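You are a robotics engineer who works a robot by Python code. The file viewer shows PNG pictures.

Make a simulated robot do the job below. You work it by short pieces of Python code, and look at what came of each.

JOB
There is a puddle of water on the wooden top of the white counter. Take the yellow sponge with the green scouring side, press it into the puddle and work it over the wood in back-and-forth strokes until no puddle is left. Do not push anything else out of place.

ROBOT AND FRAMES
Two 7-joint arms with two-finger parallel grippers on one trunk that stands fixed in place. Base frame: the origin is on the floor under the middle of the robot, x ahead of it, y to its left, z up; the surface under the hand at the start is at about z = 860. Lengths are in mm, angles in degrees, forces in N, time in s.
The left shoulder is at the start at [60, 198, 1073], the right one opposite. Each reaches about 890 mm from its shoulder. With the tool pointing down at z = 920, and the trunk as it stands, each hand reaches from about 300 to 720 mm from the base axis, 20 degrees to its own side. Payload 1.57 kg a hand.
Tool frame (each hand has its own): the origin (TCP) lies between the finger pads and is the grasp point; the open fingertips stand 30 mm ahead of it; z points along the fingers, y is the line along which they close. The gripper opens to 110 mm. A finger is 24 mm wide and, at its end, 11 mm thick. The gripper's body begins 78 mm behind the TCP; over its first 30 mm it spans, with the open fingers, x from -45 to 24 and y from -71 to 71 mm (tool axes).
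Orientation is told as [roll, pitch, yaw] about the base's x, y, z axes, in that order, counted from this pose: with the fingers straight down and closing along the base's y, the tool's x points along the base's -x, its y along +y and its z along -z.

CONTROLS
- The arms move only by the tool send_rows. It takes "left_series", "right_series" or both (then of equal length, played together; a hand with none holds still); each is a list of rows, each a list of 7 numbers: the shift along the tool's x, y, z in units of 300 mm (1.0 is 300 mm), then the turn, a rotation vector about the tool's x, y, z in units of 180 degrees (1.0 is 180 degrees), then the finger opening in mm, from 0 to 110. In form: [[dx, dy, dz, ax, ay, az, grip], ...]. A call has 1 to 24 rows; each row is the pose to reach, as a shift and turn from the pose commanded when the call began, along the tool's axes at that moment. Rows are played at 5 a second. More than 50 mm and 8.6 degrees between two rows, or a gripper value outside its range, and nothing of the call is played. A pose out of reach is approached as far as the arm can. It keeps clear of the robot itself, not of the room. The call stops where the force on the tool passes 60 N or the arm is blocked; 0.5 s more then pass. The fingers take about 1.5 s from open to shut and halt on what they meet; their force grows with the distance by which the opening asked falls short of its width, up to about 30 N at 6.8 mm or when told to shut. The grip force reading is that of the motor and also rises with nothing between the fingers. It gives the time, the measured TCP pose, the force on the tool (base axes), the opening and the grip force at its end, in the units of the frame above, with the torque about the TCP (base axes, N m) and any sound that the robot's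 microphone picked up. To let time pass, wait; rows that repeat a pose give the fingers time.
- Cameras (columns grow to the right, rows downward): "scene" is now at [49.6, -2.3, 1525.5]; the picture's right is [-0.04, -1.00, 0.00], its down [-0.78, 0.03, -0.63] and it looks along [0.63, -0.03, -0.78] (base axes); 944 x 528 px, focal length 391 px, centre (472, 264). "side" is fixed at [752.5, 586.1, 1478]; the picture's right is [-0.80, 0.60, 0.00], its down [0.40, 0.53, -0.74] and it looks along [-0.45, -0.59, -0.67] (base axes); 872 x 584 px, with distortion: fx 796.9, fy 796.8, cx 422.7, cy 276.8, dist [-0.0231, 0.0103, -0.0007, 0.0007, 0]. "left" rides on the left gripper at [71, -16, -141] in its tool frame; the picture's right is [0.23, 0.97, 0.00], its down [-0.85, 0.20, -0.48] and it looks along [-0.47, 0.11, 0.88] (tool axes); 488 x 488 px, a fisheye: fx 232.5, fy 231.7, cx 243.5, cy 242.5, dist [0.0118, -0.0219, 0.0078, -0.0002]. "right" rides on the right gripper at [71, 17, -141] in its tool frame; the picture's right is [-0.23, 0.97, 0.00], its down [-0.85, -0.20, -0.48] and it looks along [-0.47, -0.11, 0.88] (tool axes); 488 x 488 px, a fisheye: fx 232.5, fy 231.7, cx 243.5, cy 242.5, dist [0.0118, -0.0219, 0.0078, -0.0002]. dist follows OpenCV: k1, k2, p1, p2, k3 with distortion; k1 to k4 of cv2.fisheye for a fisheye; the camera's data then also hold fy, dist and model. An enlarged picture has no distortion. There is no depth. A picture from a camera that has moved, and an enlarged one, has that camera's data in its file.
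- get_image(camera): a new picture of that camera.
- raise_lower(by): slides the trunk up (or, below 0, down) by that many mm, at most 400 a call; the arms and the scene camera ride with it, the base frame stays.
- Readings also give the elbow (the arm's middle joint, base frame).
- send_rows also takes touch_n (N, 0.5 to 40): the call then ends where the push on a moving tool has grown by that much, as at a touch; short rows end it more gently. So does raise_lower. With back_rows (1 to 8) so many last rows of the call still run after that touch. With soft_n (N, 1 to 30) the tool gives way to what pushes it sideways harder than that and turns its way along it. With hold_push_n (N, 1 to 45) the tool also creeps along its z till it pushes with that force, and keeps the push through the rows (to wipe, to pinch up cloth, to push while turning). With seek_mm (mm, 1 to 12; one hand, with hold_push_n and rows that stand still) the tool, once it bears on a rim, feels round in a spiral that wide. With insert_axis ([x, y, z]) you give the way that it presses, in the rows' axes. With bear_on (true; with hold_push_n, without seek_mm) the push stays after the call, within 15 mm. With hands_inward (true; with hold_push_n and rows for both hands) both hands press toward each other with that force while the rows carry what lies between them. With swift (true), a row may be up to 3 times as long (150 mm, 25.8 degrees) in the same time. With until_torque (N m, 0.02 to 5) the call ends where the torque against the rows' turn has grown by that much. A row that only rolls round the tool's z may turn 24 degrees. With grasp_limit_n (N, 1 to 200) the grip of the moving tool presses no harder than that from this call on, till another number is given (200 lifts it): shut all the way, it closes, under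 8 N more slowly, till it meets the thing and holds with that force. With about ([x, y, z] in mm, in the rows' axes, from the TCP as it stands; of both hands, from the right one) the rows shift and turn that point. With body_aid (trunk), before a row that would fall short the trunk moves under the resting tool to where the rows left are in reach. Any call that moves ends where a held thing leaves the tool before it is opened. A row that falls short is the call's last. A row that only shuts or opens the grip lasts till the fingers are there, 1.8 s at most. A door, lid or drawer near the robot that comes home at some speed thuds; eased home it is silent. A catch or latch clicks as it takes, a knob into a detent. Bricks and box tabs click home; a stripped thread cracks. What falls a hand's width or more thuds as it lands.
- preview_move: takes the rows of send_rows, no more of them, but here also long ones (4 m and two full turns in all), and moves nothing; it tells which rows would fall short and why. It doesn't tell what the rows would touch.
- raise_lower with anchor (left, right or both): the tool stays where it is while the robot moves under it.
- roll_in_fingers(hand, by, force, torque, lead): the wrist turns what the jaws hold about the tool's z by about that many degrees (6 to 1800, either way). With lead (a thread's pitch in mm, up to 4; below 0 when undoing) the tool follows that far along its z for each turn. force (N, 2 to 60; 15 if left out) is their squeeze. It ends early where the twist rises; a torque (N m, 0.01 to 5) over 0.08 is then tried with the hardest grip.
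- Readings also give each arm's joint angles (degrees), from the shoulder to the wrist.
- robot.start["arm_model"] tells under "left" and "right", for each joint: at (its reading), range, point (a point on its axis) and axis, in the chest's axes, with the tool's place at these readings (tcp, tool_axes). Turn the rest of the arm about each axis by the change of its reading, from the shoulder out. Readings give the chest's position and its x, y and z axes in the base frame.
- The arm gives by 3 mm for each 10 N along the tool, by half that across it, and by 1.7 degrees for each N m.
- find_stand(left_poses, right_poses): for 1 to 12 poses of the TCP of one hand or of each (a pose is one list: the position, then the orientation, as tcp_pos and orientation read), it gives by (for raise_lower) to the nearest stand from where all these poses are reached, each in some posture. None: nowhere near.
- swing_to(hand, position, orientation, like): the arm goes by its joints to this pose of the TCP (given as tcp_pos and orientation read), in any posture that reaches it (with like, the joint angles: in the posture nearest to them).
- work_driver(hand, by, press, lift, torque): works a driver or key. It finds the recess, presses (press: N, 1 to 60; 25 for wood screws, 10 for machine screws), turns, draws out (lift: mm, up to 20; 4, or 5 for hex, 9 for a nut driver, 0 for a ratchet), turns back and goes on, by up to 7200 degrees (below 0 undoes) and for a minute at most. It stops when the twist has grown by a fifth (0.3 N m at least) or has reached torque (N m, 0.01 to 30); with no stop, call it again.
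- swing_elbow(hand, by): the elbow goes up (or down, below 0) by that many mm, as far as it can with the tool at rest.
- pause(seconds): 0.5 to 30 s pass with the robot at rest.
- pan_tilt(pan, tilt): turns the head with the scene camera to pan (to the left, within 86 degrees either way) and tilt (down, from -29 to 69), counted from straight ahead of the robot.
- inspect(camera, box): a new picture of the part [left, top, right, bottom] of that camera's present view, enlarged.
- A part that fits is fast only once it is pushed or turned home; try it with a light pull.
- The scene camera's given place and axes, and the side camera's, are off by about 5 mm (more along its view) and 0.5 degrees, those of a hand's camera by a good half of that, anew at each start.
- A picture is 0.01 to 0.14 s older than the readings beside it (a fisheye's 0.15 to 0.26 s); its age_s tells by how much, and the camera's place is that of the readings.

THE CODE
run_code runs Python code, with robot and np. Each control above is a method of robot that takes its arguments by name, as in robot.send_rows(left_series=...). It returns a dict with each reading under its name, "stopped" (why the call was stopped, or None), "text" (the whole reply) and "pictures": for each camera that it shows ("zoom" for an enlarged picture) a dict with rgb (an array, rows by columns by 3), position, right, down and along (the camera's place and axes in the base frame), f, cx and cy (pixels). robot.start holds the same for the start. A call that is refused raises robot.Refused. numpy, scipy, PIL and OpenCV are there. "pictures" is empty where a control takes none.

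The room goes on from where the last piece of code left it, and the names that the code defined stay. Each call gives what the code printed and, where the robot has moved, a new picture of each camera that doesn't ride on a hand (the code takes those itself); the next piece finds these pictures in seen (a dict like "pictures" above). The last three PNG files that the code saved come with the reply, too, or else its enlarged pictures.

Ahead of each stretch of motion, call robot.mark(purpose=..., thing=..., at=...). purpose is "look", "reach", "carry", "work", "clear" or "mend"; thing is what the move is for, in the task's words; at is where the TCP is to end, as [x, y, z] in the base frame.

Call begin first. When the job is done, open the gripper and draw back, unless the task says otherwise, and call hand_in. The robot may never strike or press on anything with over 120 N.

Request:
begin()

```text
The code runs in /workdir/runs/start0.
t: 0.0
left_tcp_pos: [360.8, 348.4, 1082.5]
left_orientation: [0.0, 0.0, 0.0]
left_wrist_force: [0.2, -1.0, 0.0]
left_wrist_torque: [0.02, -0.02, -0.04]
left_opening: 110.1
left_finger_force: 0.1
left_joint angles: [31.2, -13.4, 17.7, 112.0, -15.9, 76.3, -10.6]
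left_elbow: [32.5, 278.4, 1372.7]
right_tcp_pos: [462.0, -29.4, 1092.3]
right_orientation: [0.0, 0.1, 0.0]
right_wrist_force: [0.0, -0.2, 0.1]
right_wrist_torque: [-0.01, -0.04, 0.03]
right_opening: 109.9
right_finger_force: 0.0
right_joint angles: [-41.8, 21.5, -12.7, 89.6, -12.9, 79.7, 33.0]
right_elbow: [175.5, -205.5, 1362.6]
trunk travel left (down, up): [-521.0, 69.0]
chest position: [1.2, 0.9, 1072.5]
chest axes: [[1.0, 0.0, -0.0011], [0.0, 1.0, -0.0007], [0.0011, 0.0007, 1.0]]
head pan, tilt: [-2.4, 51.2]
at 0 s; pictures: scene, side
```

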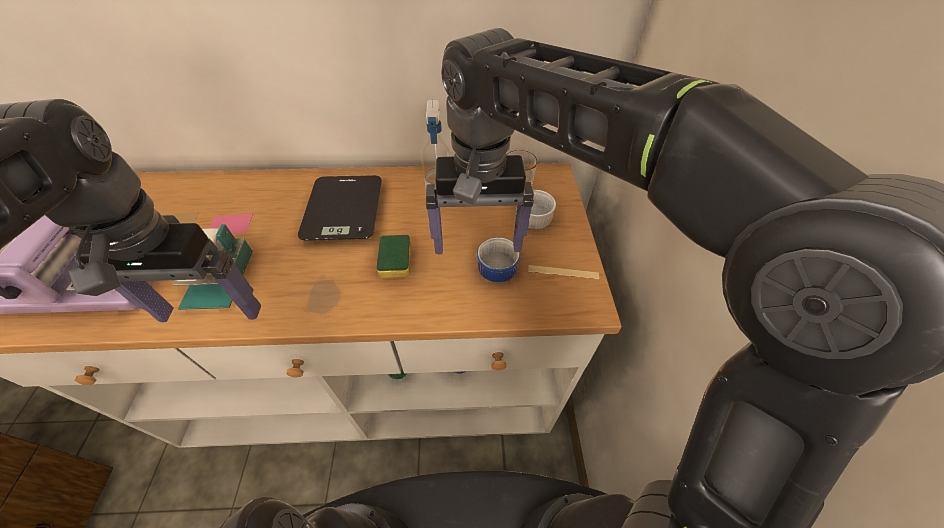

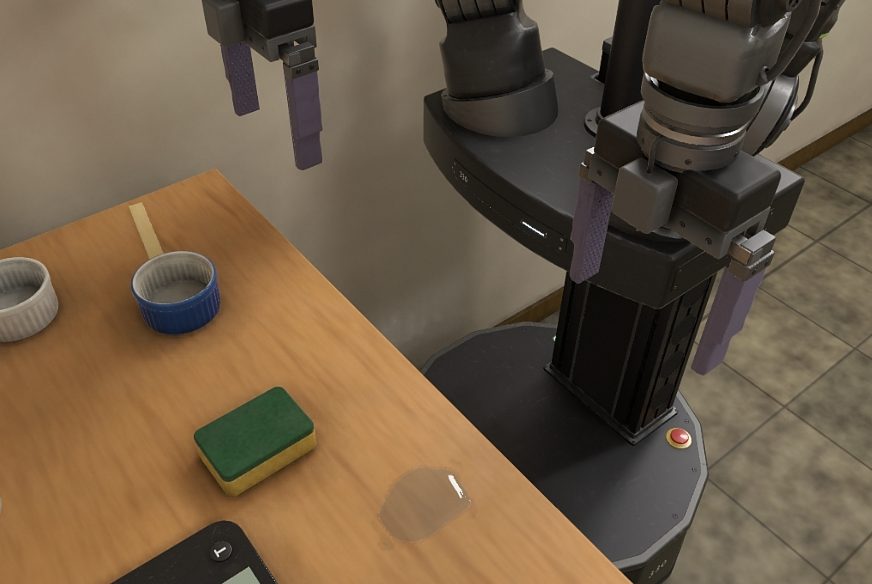

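```python
from PIL import Image
import json
print(robot.start.keys())
for k,v in robot.start['pictures'].items():
    print(k,{a:b for a,b in v.items() if a!='rgb'})
z1=robot.inspect(camera="scene",box=[280,215,440,335])
z2=robot.inspect(camera="side",box=[170,360,350,520])
z3=robot.inspect(camera="side",box=[340,430,520,584])
for i,z in enumerate([z1,z2,z3]):
    p=z['pictures']['zoom']
    print({a:b for a,b in p.items() if a!='rgb'},p['rgb'].shape)
    Image.fromarray(p['rgb']).save(f'z{i}.png')
```

```text
dict_keys(['stopped', 'text', 't', 'left_tcp_pos', 'left_orientation', 'left_wrist_force', 'left_wrist_torque', 'left_opening', 'left_finger_force', 'left_joint angles', 'left_elbow', 'right_tcp_pos', 'right_orientation', 'right_wrist_force', 'right_wrist_torque', 'right_opening', 'right_finger_force', 'right_joint angles', 'right_elbow', 'trunk travel left (down, up)', 'chest position', 'chest axes', 'head pan, tilt', 'pictures', 'arm_model'])
scene {'position': array([  49.6,   -2.3, 1525.5]), 'right': array([-4.200e-02, -9.991e-01,  7.000e-04]), 'down': array([-0.7794,  0.0323, -0.6257]), 'along': array([ 0.6252, -0.0268, -0.78  ]), 'f': 390.8, 'cx': 472.0, 'cy': 264.0, 'age_s': 0.024}
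right {'position': array([ 390.8,  -13.5, 1233.7]), 'right': array([ 2.279e-01,  9.737e-01, -9.000e-04]), 'down': array([ 0.8547, -0.1996,  0.4791]), 'along': array([ 0.4663, -0.1099, -0.8778]), 'f': 232.5, 'cx': 243.5, 'cy': 242.5, 'fy': 231.7, 'dist': array([ 0.0118, -0.0219,  0.0078, -0.0002]), 'model': 'fisheye', 'age_s': 0.189}
left {'position': array([ 290.2,  331.3, 1222.5]), 'right': array([-2.278e-01,  9.737e-01,  3.000e-04]), 'down': array([0.8554, 0.1999, 0.4778]), 'along': array([ 0.4651,  0.109 , -0.8785]), 'f': 232.5, 'cx': 243.5, 'cy': 242.5, 'fy': 231.7, 'dist': array([ 0.0118, -0.0219,  0.0078, -0.0002]), 'model': 'fisheye', 'age_s': 0.214}
side {'position': array([ 752.5,  586.1, 1478. ]), 'right': array([-0.797,  0.604,  0.   ]), 'down': array([ 0.4047,  0.5341, -0.7422]), 'along': array([-0.4483, -0.5916, -0.6701]), 'f': 796.9, 'cx': 422.7, 'cy': 276.8, 'fy': 796.8, 'dist': array([-0.0231,  0.0103, -0.0007,  0.0007,  0.    ]), 'model': 'radial', 'age_s': 0.034}
{'position': array([  49.6,   -2.3, 1525.5]), 'right': array([-4.200e-02, -9.991e-01,  7.000e-04]), 'down': array([-0.7794,  0.0323, -0.6257]), 'along': array([ 0.6252, -0.0268, -0.78  ]), 'f': 1719.7, 'cx': 964.8, 'cy': 215.6, 'age_s': 0.024} (528, 944, 3)
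{'position': array([ 752.5,  586.1, 1478. ]), 'right': array([-0.797,  0.604,  0.   ]), 'down': array([ 0.4047,  0.5341, -0.7422]), 'along': array([-0.4483, -0.5916, -0.6701]), 'f': 2883.1, 'cx': 1027.1, 'cy': -301.5, 'age_s': 0.034} (583, 872, 3)
{'position': array([ 752.5,  586.1, 1478. ]), 'right': array([-0.797,  0.604,  0.   ]), 'down': array([ 0.4047,  0.5341, -0.7422]), 'along': array([-0.4483, -0.5916, -0.6701]), 'f': 2996.6, 'cx': 408.7, 'cy': -577.1, 'age_s': 0.034} (583, 872, 3)
at 0 s; pictures: z0.png, z1.png, z2.png
```

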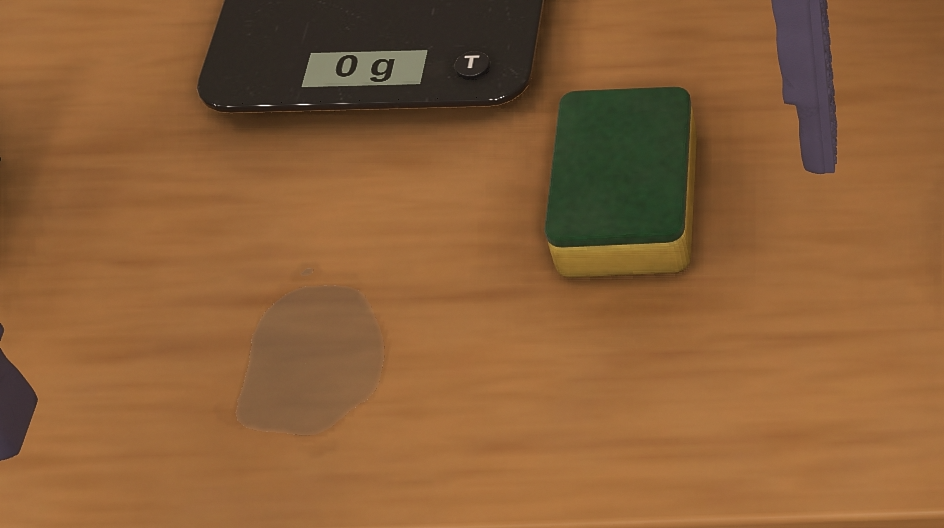

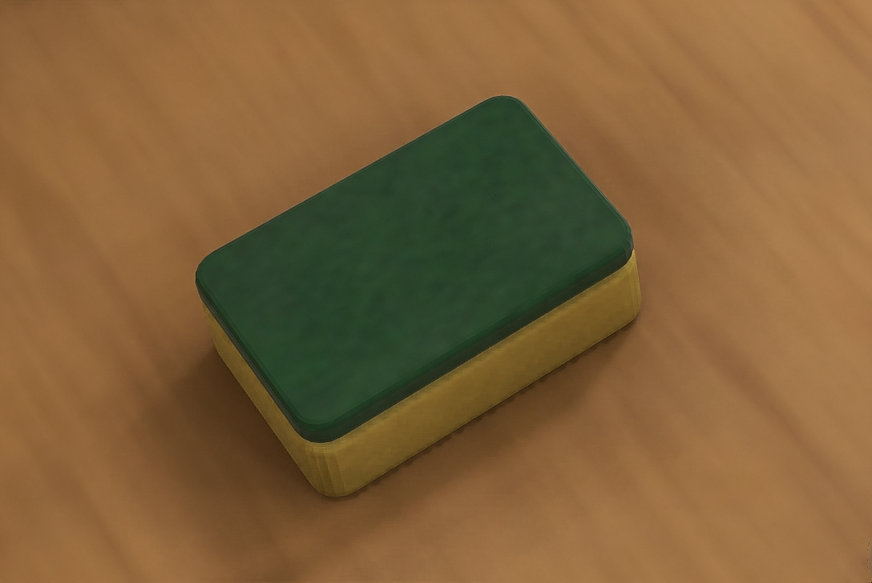

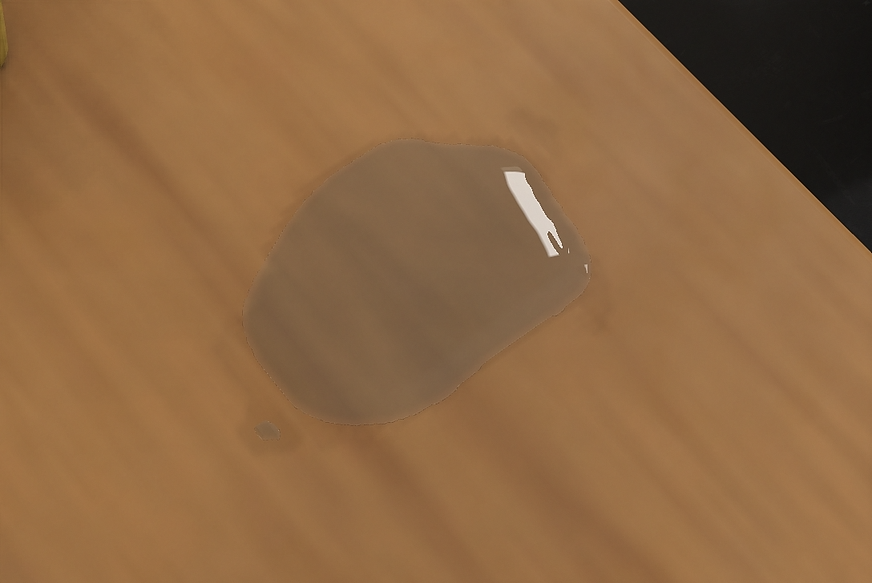

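```python
import cv2
def ray(p,u,v):
    if p.get('model')=='fisheye':
        K=np.array([[p['f'],0,p['cx']],[0,p['fy'],p['cy']],[0,0,1]])
        x,y=cv2.fisheye.undistortPoints(np.array([[[u,v]]],float),K,np.array(p['dist'],float))[0,0]
    elif p.get('model')=='radial':
        K=np.array([[p['f'],0,p['cx']],[0,p['fy'],p['cy']],[0,0,1]])
        x,y=cv2.undistortPoints(np.array([[[u,v]]],float),K,np.array(p['dist'],float))[0,0]
    else:
        x,y=(u-p['cx'])/p['f'],(v-p['cy'])/p['f']
    d=np.array(p['right'])*x+np.array(p['down'])*y+np.array(p['along'])
    return np.array(p['position'],float),d/np.linalg.norm(d)
def onz(p,u,v,z):
    o,d=ray(p,u,v); return o+d*(z-o[2])/d[2]
def tri(*rs):
    A=np.zeros((3,3));b=np.zeros(3)
    for o,d in rs:
        M=np.eye(3)-np.outer(d,d);A+=M;b+=M@o
    X=np.linalg.solve(A,b)
    return X,[np.linalg.norm(np.cross(X-o,d)) for o,d in rs]
np.set_printoptions(precision=1,suppress=True)
A,B,C=[z['pictures']['zoom'] for z in (z1,z2,z3)]
for n,a,b in [('FL',(563,92),(312,434)),('FR',(692,86),(188,268)),('NR',(685,237),(509,87)),('NL',(544,243),(640,238))]:
    print(n,tri(ray(A,*a),ray(B,*b)))
print('drop',tri(ray(A,308,271),ray(C,267,431)))
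print('pud NL',tri(ray(A,239,424),ray(C,589,283)))
print('NL bottom',tri(ray(A,560,276),ray(B,640,318)))
for uv in [(245,320),(300,410),(370,424),(440,400),(590,285),(575,230),(520,152),(405,139),(320,190),(267,431)]:
    print(uv,onz(C,*uv,860))
for uv in [(237,420),(250,350),(280,295),(320,285),(360,292),(385,350),(370,395),(315,434),(308,271)]:
    print(uv,onz(A,*uv,860))
S=robot.start['pictures']['scene']
print('edge',[onz(S,*uv,860) for uv in [(100,342),(300,336),(620,326)]])
print('scale',[onz(A,*uv,865) for uv in [(205,110),(525,103)]])
print('left things',[onz(S,*uv,860) for uv in [(232,308),(250,262),(253,213)]])
print('ramekin',onz(S,478,268,880))
for c in ('left','right'):
    p=robot.get_image(camera=c)['pictures'][c]
    Image.fromarray(p['rgb']).resize((976,976),Image.LANCZOS).save(c+'.png')
z=robot.inspect(camera="scene",box=[120,180,380,350]);Image.fromarray(z['pictures']['zoom']['rgb']).save('z.png')
```

```text
FL (array([650.2, 173.3, 888.8]), [np.float64(2.2253082690954415), np.float64(2.2253082690954837)])
FR (array([652.9, 109.2, 887.2]), [np.float64(1.8327707898552172), np.float64(1.8327707898552057)])
NR (array([558.1, 106.2, 885.6]), [np.float64(3.3392480714505575), np.float64(3.339248071450514)])
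NL (array([556.4, 171.5, 887.1]), [np.float64(3.9743836079856987), np.float64(3.974383607985826)])
drop (array([565.7, 292.1, 858.4]), [np.float64(3.273477886471087), np.float64(3.27347788647103)])
pud NL (array([481.8, 306.4, 855.7]), [np.float64(4.524238845029755), np.float64(4.524238845029776)])
NL bottom (array([559.9, 170.5, 855.6]), [np.float64(3.2974672629992083), np.float64(3.2974672629992328)])
(245, 320) [556.1 264.2 860. ]
(300, 410) [559.2 290.4 860. ]
(370, 424) [548.7 302.7 860. ]
(440, 400) [532.5 307.5 860. ]
(590, 285) [486.7 305.4 860. ]
(575, 230) [480.1 291.9 860. ]
(520, 152) [476.9 267.  860. ]
(405, 139) [496.8 247.2 860. ]
(320, 190) [521.8 246.4 860. ]
(267, 431) [568.1 290.1 860. ]
(237, 420) [478.1 309.1 860. ]
(250, 350) [516.5 311.5 860. ]
(280, 295) [548.  304.1 860. ]
(320, 285) [553.2 286.1 860. ]
(360, 292) [548.2 266.2 860. ]
(385, 350) [513.9 248.6 860. ]
(370, 395) [489.1 251.2 860. ]
(315, 434) [469.2 272.4 860. ]
(308, 271) [561.9 293.5 860. ]
edge [array([424.1, 681.7, 860. ]), array([421.2, 309. , 860. ]), array([ 417.3, -305.2,  860. ])]
scale [array([665.3, 365.1, 865. ]), array([663.4, 200.2, 865. ])]
left things [array([490.1, 459.5, 860. ]), array([608.8, 460.6, 860. ]), array([764.4, 501.4, 860. ])]
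ramekin [555.7 -36.6 880. ]
at 0 s; pictures: left.png, right.png, z.png
```

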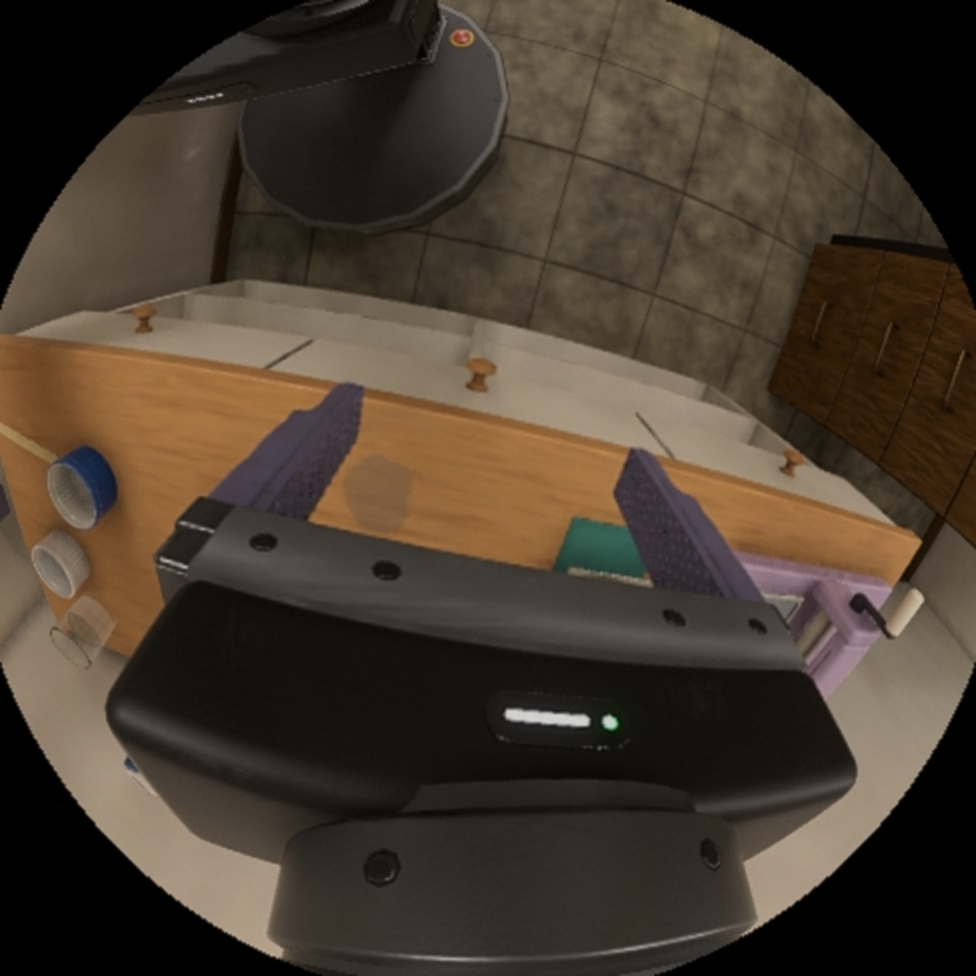

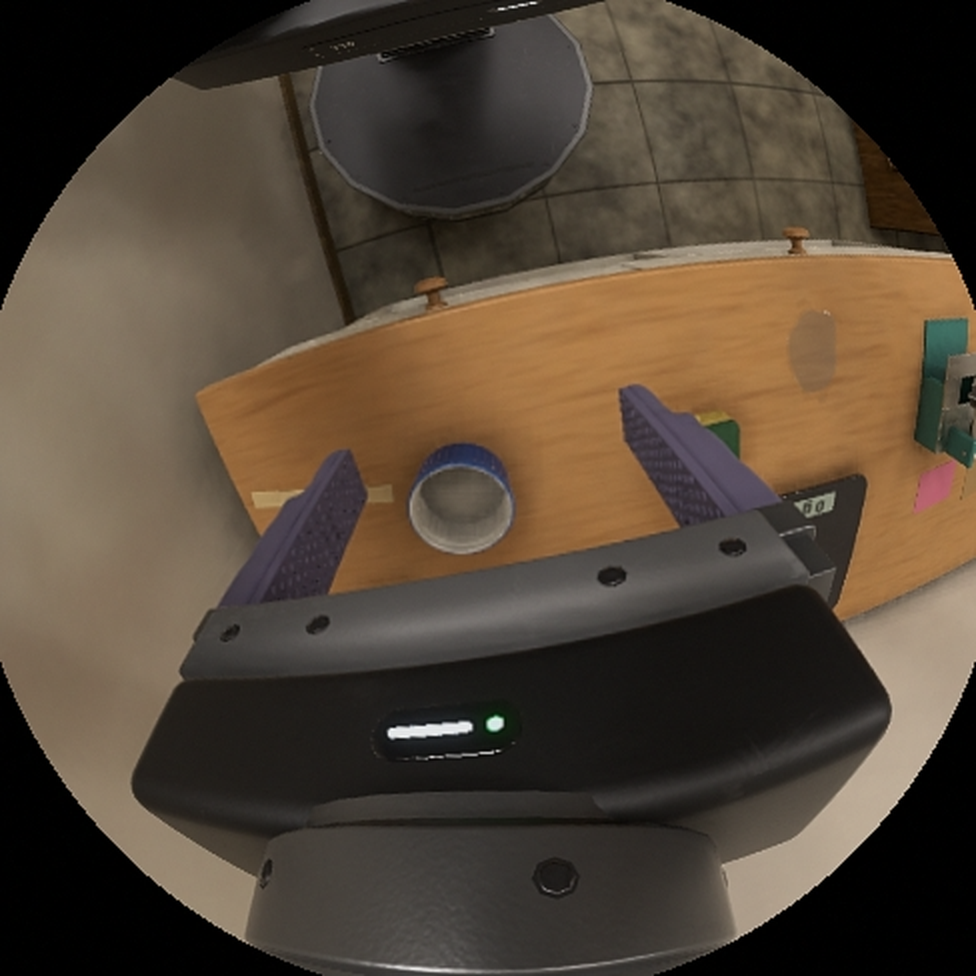

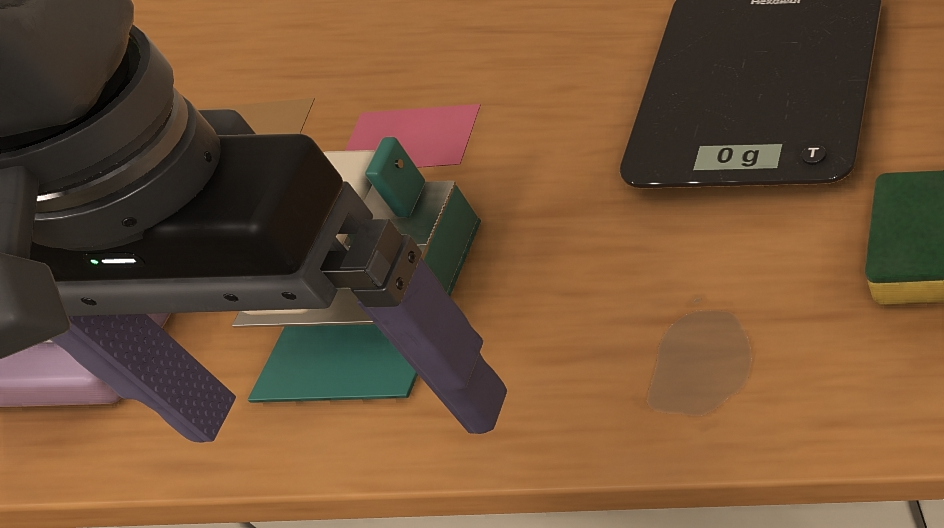

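```python
from scipy.spatial.transform import Rotation as Rot, Slerp
R0=np.diag([-1.,1,-1])
def Rof(o): return Rot.from_euler('xyz',o,degrees=True).as_matrix()@R0
last=robot.start
def rows_for(pts,oris,grips,p0=None,o0=None):
    p0=np.array(last['left_tcp_pos'] if p0 is None else p0,float); Rc=Rof(last['left_orientation'] if o0 is None else o0)
    out=[]
    for p,o,g in zip(pts,oris,grips):
        d=Rc.T@(np.array(p)-p0)/300
        rv=Rot.from_matrix(Rc.T@Rof(o)).as_rotvec()/np.pi
        out.append([*map(float,d),*map(float,rv),float(g)])
    return out
def ease(n):
    t=np.arange(1,n+1)/n
    return 0.5-0.5*np.cos(np.pi*t)
def bez(ctrl,n):
    ctrl=np.array(ctrl,float)
    ts=np.linspace(0,1,400);P=[]
    for t in ts:
        c=ctrl.copy()
        while len(c)>1: c=c[:-1]*(1-t)+c[1:]*t
        P.append(c[0])
    P=np.array(P);s=np.r_[0,np.cumsum(np.linalg.norm(np.diff(P,axis=0),axis=1))]
    e=ease(n)*s[-1]
    return np.stack([np.interp(e,s,P[:,i]) for i in range(3)],1)
def show(r):
    for k in ('t','stopped','left_tcp_pos','left_orientation','left_wrist_force','left_wrist_torque','left_opening','left_finger_force','left_elbow'): print(k,r.get(k))
p0=np.array(last['left_tcp_pos']);goal=[604,140,965]
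n=13
pts=bez([p0,[570,165,1070],goal],n);e=ease(n)
print(np.linalg.norm(np.diff(np.r_[[p0],pts],axis=0),axis=1))
rows=rows_for(pts,[[0,0,1.5*s] for s in e],[110-14*s for s in e])
pv=robot.preview_move(left_series=rows);print(pv['text'])
print(robot.find_stand(left_poses=[[604,140,898,0,0,1.5],[480,280,895,0,0,0],[570,300,895,0,0,0]])['text'])
```

```text
[ 5.2 15.3 24.4 32.2 38.1 41.8 43.  41.7 38.  32.1 24.4 15.2  5.2]
every row is in reach
by: 0.0
at 0 s; pictures: scene, side
```

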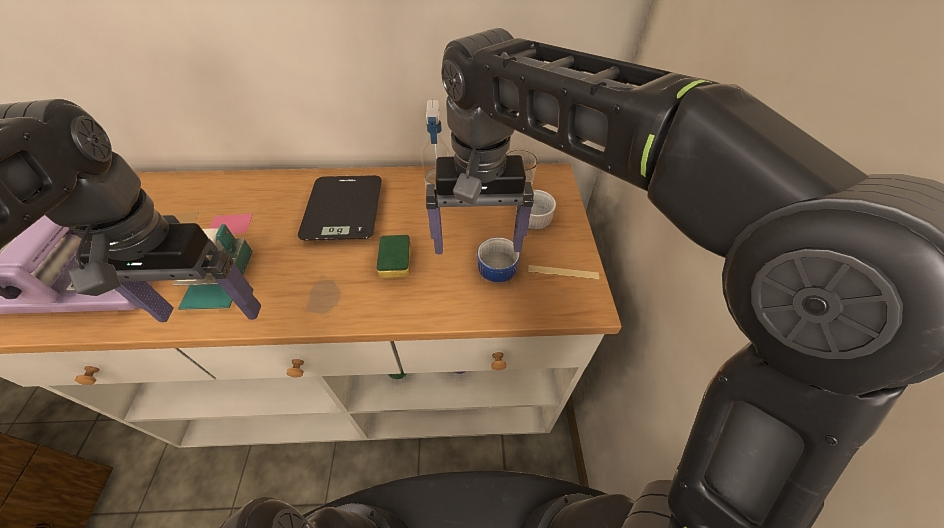

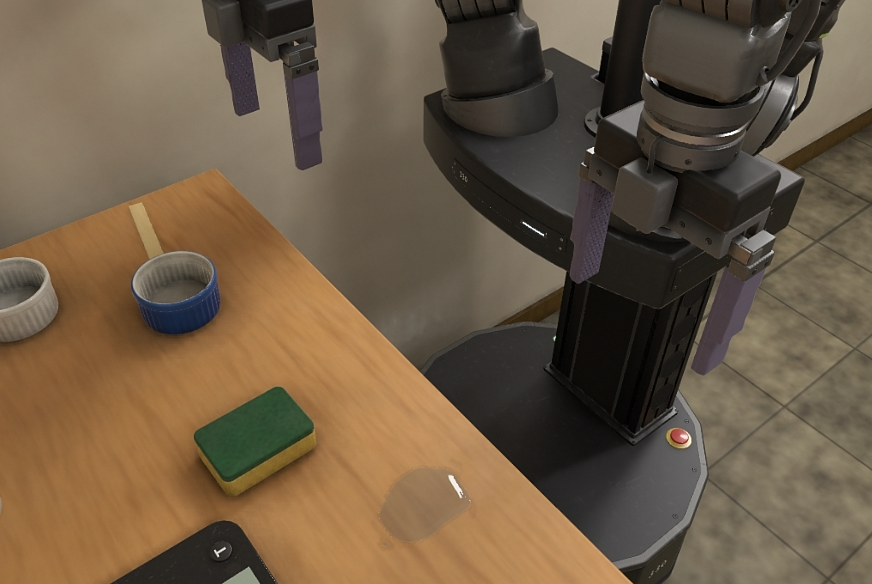

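```python
robot.mark(purpose="reach",thing="yellow sponge with the green scouring side",at=[604,140,900])
last=robot.send_rows(left_series=rows);show(last)
cmd_p=np.array(goal,float);cmd_o=[0,0,1.5]
L=robot.get_image(camera='left')['pictures']['left']
Image.fromarray(L['rgb']).resize((976,976),Image.LANCZOS).save('left.png')
LZ=robot.inspect(camera='left',box=[160,160,330,330])['pictures']['zoom']
Image.fromarray(LZ['rgb']).save('lz.png');print(LZ['rgb'].shape)
SZ=robot.inspect(camera='side',box=[130,290,370,520])['pictures']['zoom']
Image.fromarray(SZ['rgb']).save('sz.png')
```

```text
t 3.7
stopped None
left_tcp_pos [602.3, 138.9, 965.8]
left_orientation [-0.1, 0.1, 1.2]
left_wrist_force [-0.5, 0.4, -0.5]
left_wrist_torque [-0.02, 0.02, 0.01]
left_opening 98.0
left_finger_force 0.0
left_elbow [295.2, 267.4, 1263.8]
(488, 488, 3)
at 4 s; pictures: scene, side, left.png, lz.png, sz.png
```

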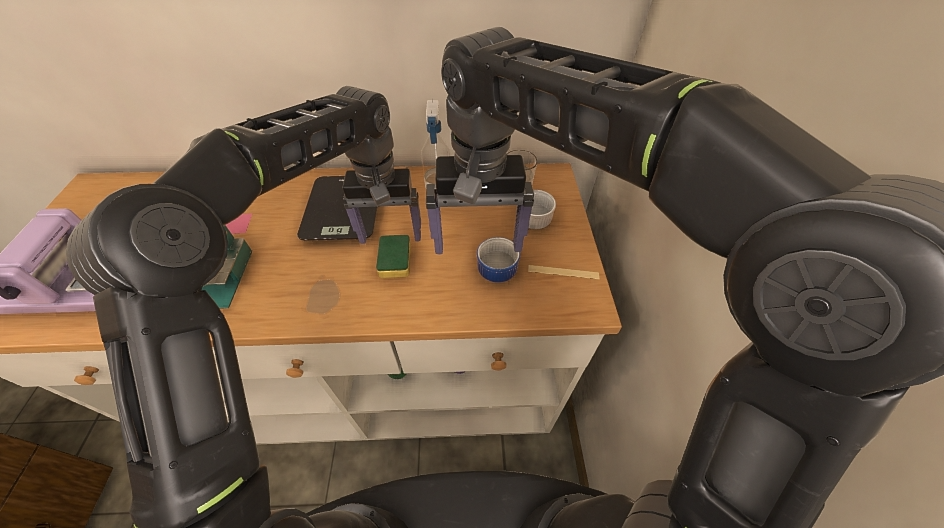

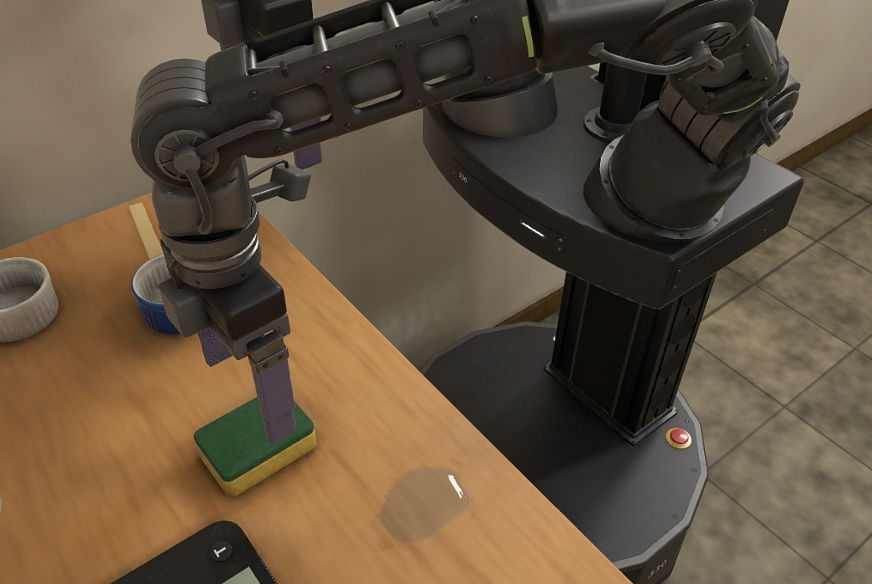

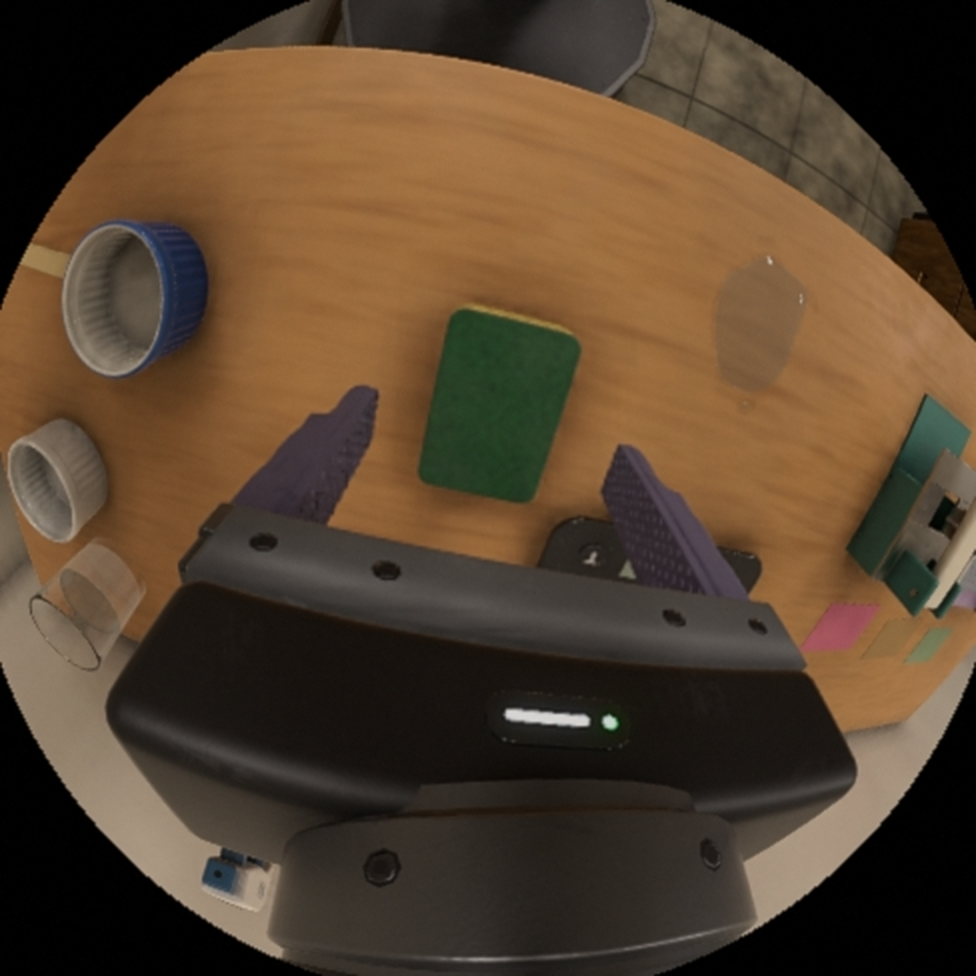

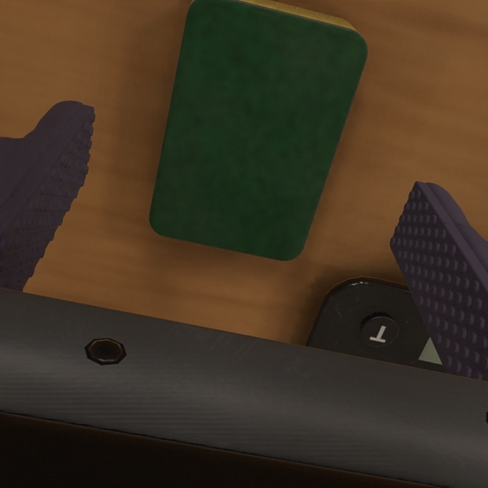

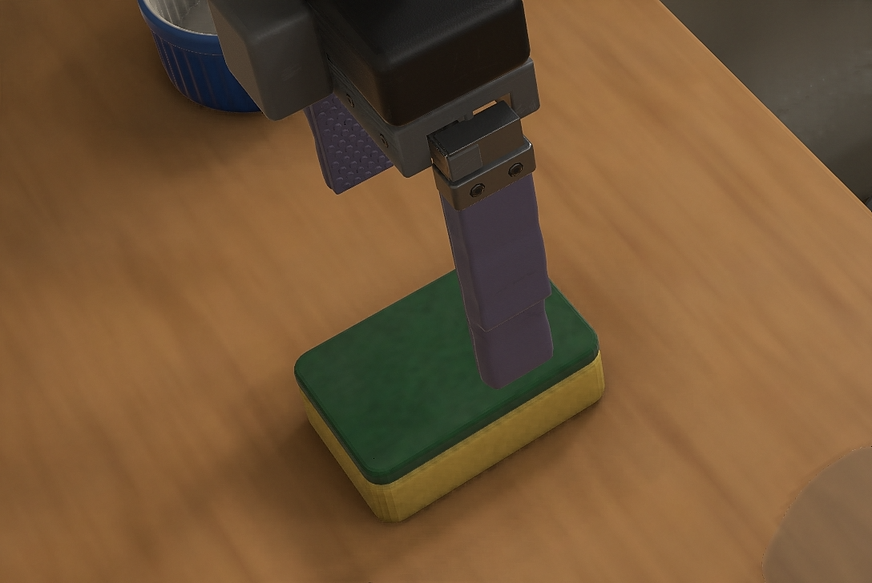

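```python
def h(u,v): return ((u+.5)/2-.5,(v+.5)/2-.5)
cs=[]
for n_,a,b,l in [('FL',(563,92),(312,434),(531,504)),('FR',(692,86),(188,268),(416,482)),('NR',(685,237),(509,87),(452,305)),('NL',(544,243),(640,238),(584,340))]:
    print(n_,tri(ray(A,*a),ray(B,*b),ray(L,*h(*l))),tri(ray(B,*b),ray(L,*h(*l)))[0],tri(ray(A,*a),ray(L,*h(*l)))[0],onz(L,*h(*l),888))
    cs.append(onz(L,*h(*l),888))
print(np.mean(cs,0))
print('drop',tri(ray(A,308,271),ray(C,267,431),ray(L,*h(746,405))),onz(L,*h(746,405),858))
for uv in [(769,258),(802,298),(785,360),(752,391),(722,370),(714,310),(735,270)]: print(onz(L,*h(*uv),858))
def proj(p,X):
    d=np.array(X,float)-p['position'];x,y,z=d@p['right'],d@p['down'],d@p['along']
    return p['cx']+p['f']*x/z,p['cy']+p['f']*y/z
T=np.array(last['left_tcp_pos']);Rt=Rof(last['left_orientation'])
for dx in (-12,12): print(proj(SZ,T+Rt@np.array([dx,49+11,30])),proj(SZ,T+Rt@np.array([dx,-49,30])))
```

```text
FL (array([650.6, 174.2, 889.7]), [np.float64(2.569565794538412), np.float64(2.262744185434046), np.float64(1.4305140862334706)]) [651.3 174.3 892.1] [657.9 177.9 878.4] [652.6 175.9 888. ]
FR (array([653.4, 110.7, 888.1]), [np.float64(2.381988739223534), np.float64(2.1926015483737746), np.float64(2.180318145677002)]) [653.8 111.9 891.4] [661.1 112.1 876.5] [654.6 112.6 888. ]
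NR (array([559. , 108.1, 886.1]), [np.float64(3.4109512247754674), np.float64(4.120754478242472), np.float64(2.950584592538616)]) [560.7 110.3 893.3] [561.2 110.1 877.6] [559.8 111.  888. ]
NL (array([557.8, 172.9, 888.1]), [np.float64(4.617600433839595), np.float64(4.030041458100049), np.float64(2.755486232327833)]) [560. 173. 894.] [561.3 177.3 876.6] [559.9 174.9 888. ]
[606.7 143.6 888. ]
drop (array([566.8, 292.7, 859.2]), [np.float64(3.9350795089167008), np.float64(2.9867509072028064), np.float64(2.0128350234894117)]) [568.8 294.7 858. ]
[479.2 273.6 858. ]
[491.4 305.9 858. ]
[532.4 309.9 858. ]
[559.1 294.8 858. ]
[554.  268.5 858. ]
[522.7 249.6 858. ]
[495.6 254.3 858. ]
(np.float64(497.5392976994665), np.float64(393.90962727331294)) (np.float64(341.5774842961781), np.float64(195.72724659000374))
(np.float64(560.5035319996991), np.float64(356.6556043950602)) (np.float64(401.4328174696892), np.float64(164.70431081550947))
at 4 s; pictures: none, as the robot has not moved
```

```python
p0=np.array(last['left_tcp_pos']);g=np.array([606,142.5,901.])
robot.mark(purpose="reach",thing="yellow sponge with the green scouring side",at=g.tolist())
n=6;e=ease(n)
pts=[cmd_p+(g-cmd_p)*s for s in e]+[g]
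rows=rows_for(pts,[[0,0,1.3]]*(n+1),[96-10*s for s in e]+[0],p0=cmd_p-np.array([1,0.5,-0.4]),o0=cmd_o)
last=robot.send_rows(left_series=rows,grasp_limit_n=18);show(last);print(last['text'])
L2=robot.get_image(camera='left')['pictures']['left']
Image.fromarray(L2['rgb']).resize((976,976),Image.LANCZOS).save('left.png')
SZ=robot.inspect(camera='side',box=[170,360,350,520])['pictures']['zoom']
Image.fromarray(SZ['rgb']).save('sz.png')
```

```text
t 7.9
stopped None
left_tcp_pos [604.7, 142.2, 902.0]
left_orientation [-0.2, 0.4, 1.2]
left_wrist_force [0.1, 0.0, 3.4]
left_wrist_torque [0.0, 0.01, 0.0]
left_opening 35.6
left_finger_force 11.0
left_elbow [309.8, 266.6, 1245.3]
t: 7.9
left_tcp_pos: [604.7, 142.2, 902.0]
left_orientation: [-0.2, 0.4, 1.2]
left_wrist_force: [0.1, 0.0, 3.4]
left_wrist_torque: [0.0, 0.01, 0.0]
left_opening: 35.6
left_finger_force: 11.0
left_joint angles: [3.9, 46.7, 19.1, 75.5, -36.3, 68.0, 27.7]
left_elbow: [309.8, 266.6, 1245.3]
right_tcp_pos: [461.2, -30.0, 1092.2]
right_orientation: [-0.1, 0.1, 0.0]
right_wrist_force: [0.1, -0.1, -0.4]
right_wrist_torque: [0.02, 0.01, 0.0]
right_opening: 109.9
right_finger_force: 0.1
right_joint angles: [-41.8, 21.4, -12.7, 89.6, -13.0, 79.9, 33.1]
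right_elbow: [172.4, -211.3, 1361.5]
left joints allow a turn about the tool's z of: [210.0, -190.0]
trunk travel left (down, up): [-521.0, 69.0]
chest position: [2.1, 1.3, 1071.8]
chest axes: [[1.0, 0.0, -0.0018], [0.0, 1.0, -0.0003], [0.0018, 0.0003, 1.0]]
head pan, tilt: [-2.4, 51.2]
at 8 s; pictures: scene, side, left.png, sz.png
```

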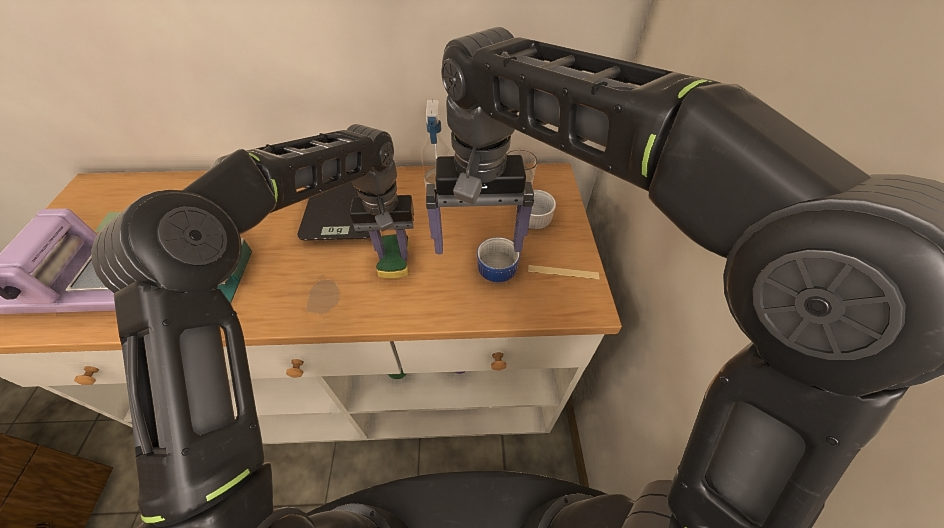

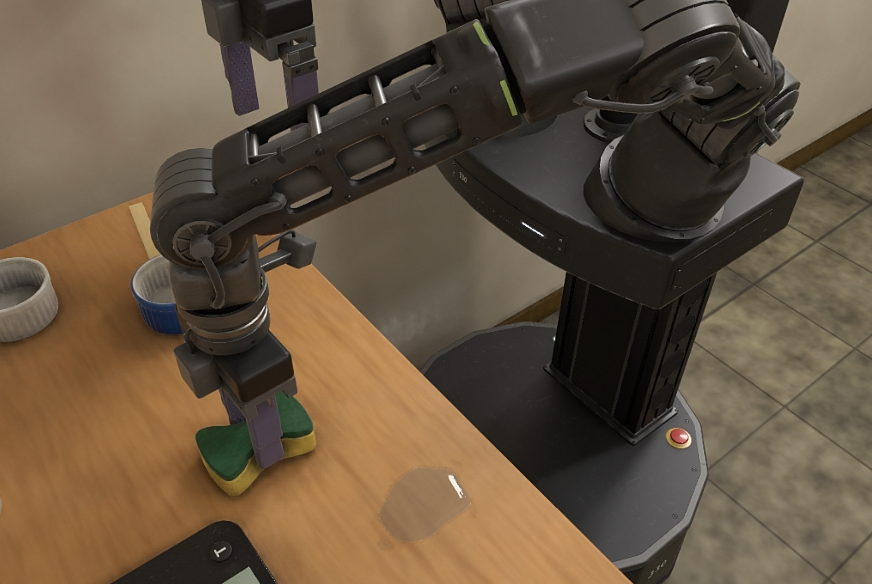

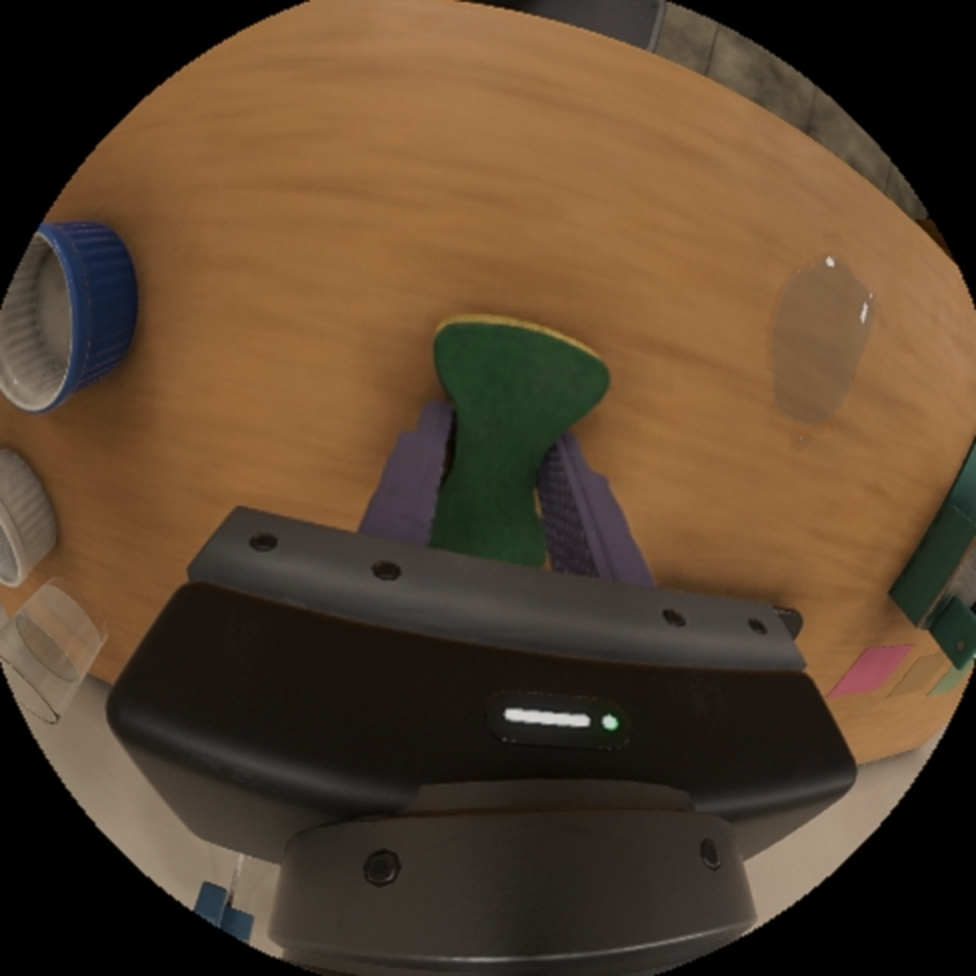

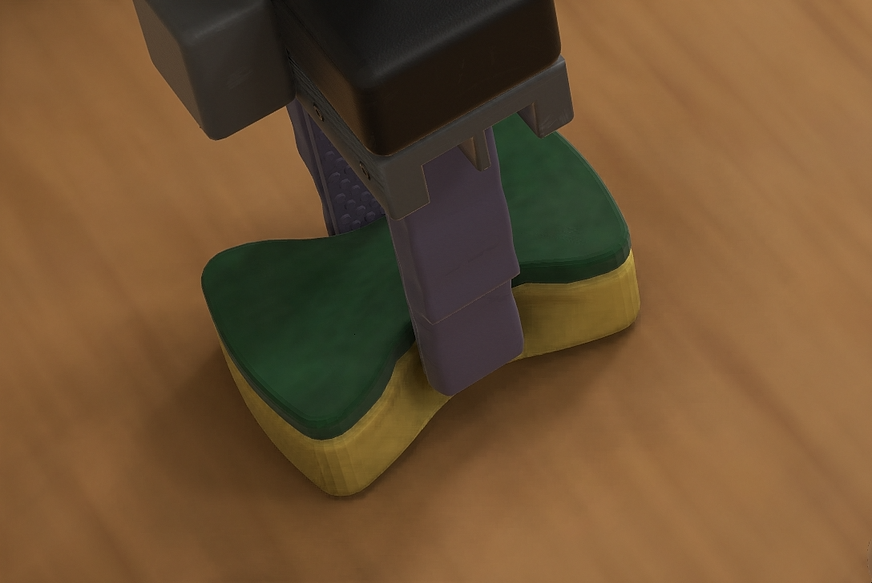

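```python
r=robot.get_image(camera='left');print(r['text'])
Z=robot.inspect(camera='scene',box=[340,215,450,295])['pictures']['zoom'];Image.fromarray(Z['rgb']).save('z.png')
Z=robot.inspect(camera='right',box=[300,130,440,270])['pictures']['zoom'];Image.fromarray(Z['rgb']).save('rz.png')
Z=robot.inspect(camera='left',box=[350,105,470,235])['pictures']['zoom'];Image.fromarray(Z['rgb']).save('lz.png')
```

```text
taken
at 8 s; pictures: z.png, rz.png, lz.png
```

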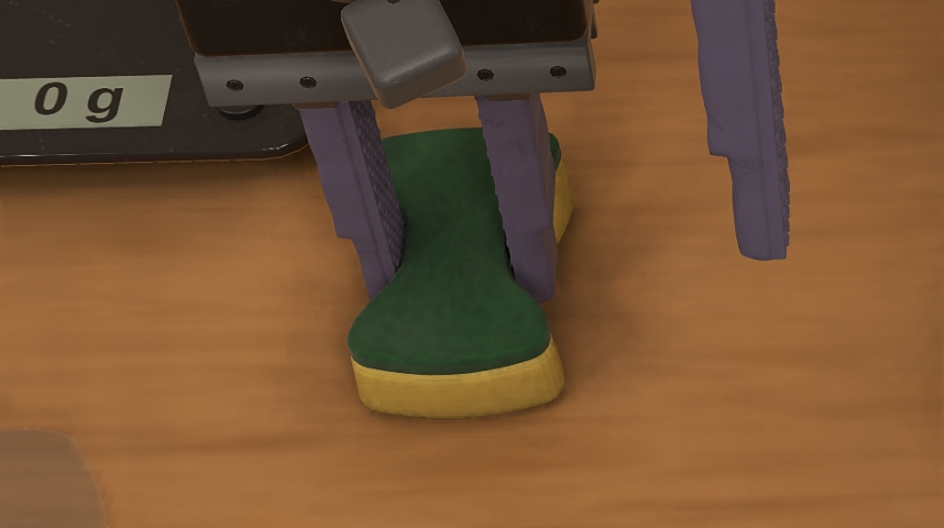

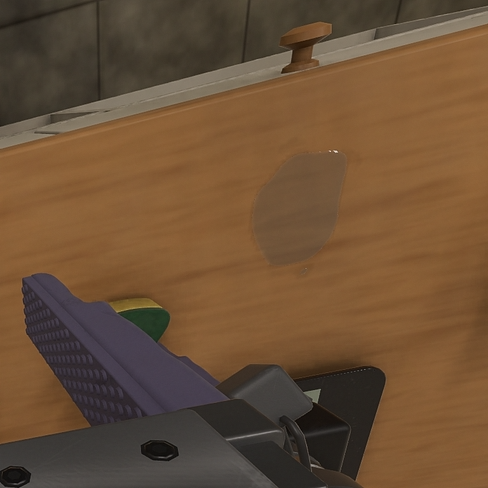

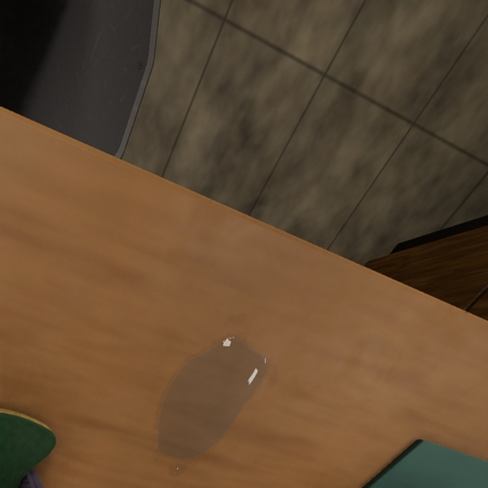

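```python
G=42
p0=np.array(last['left_tcp_pos'])-[0,0,0.7];goal=np.array([521,279,909.])
robot.mark(purpose="carry",thing="sponge to the puddle",at=goal.tolist())
n=10
pts=bez([p0,p0+[0,0,55],goal+[0,0,50],goal],n)
rows=rows_for(pts,[[0,0,1.0]]*n,[G]*n,p0=p0,o0=[0,0.1,1.2])
last=robot.send_rows(left_series=rows);show(last)
L2=robot.get_image(camera='left')['pictures']['left']
Image.fromarray(L2['rgb']).resize((976,976),Image.LANCZOS).save('left.png')
SZ=robot.inspect(camera='side',box=[330,400,530,570])['pictures']['zoom']
Image.fromarray(SZ['rgb']).save('sz.png')
```

```text
t 11.0
stopped None
left_tcp_pos [521.9, 280.2, 909.1]
left_orientation [-0.2, 0.1, 1.2]
left_wrist_force [-0.2, 0.0, -0.5]
left_wrist_torque [-0.02, 0.02, -0.02]
left_opening 43.6
left_finger_force 7.2
left_elbow [221.9, 335.0, 1300.6]
at 11 s; pictures: scene, side, left.png, sz.png
```

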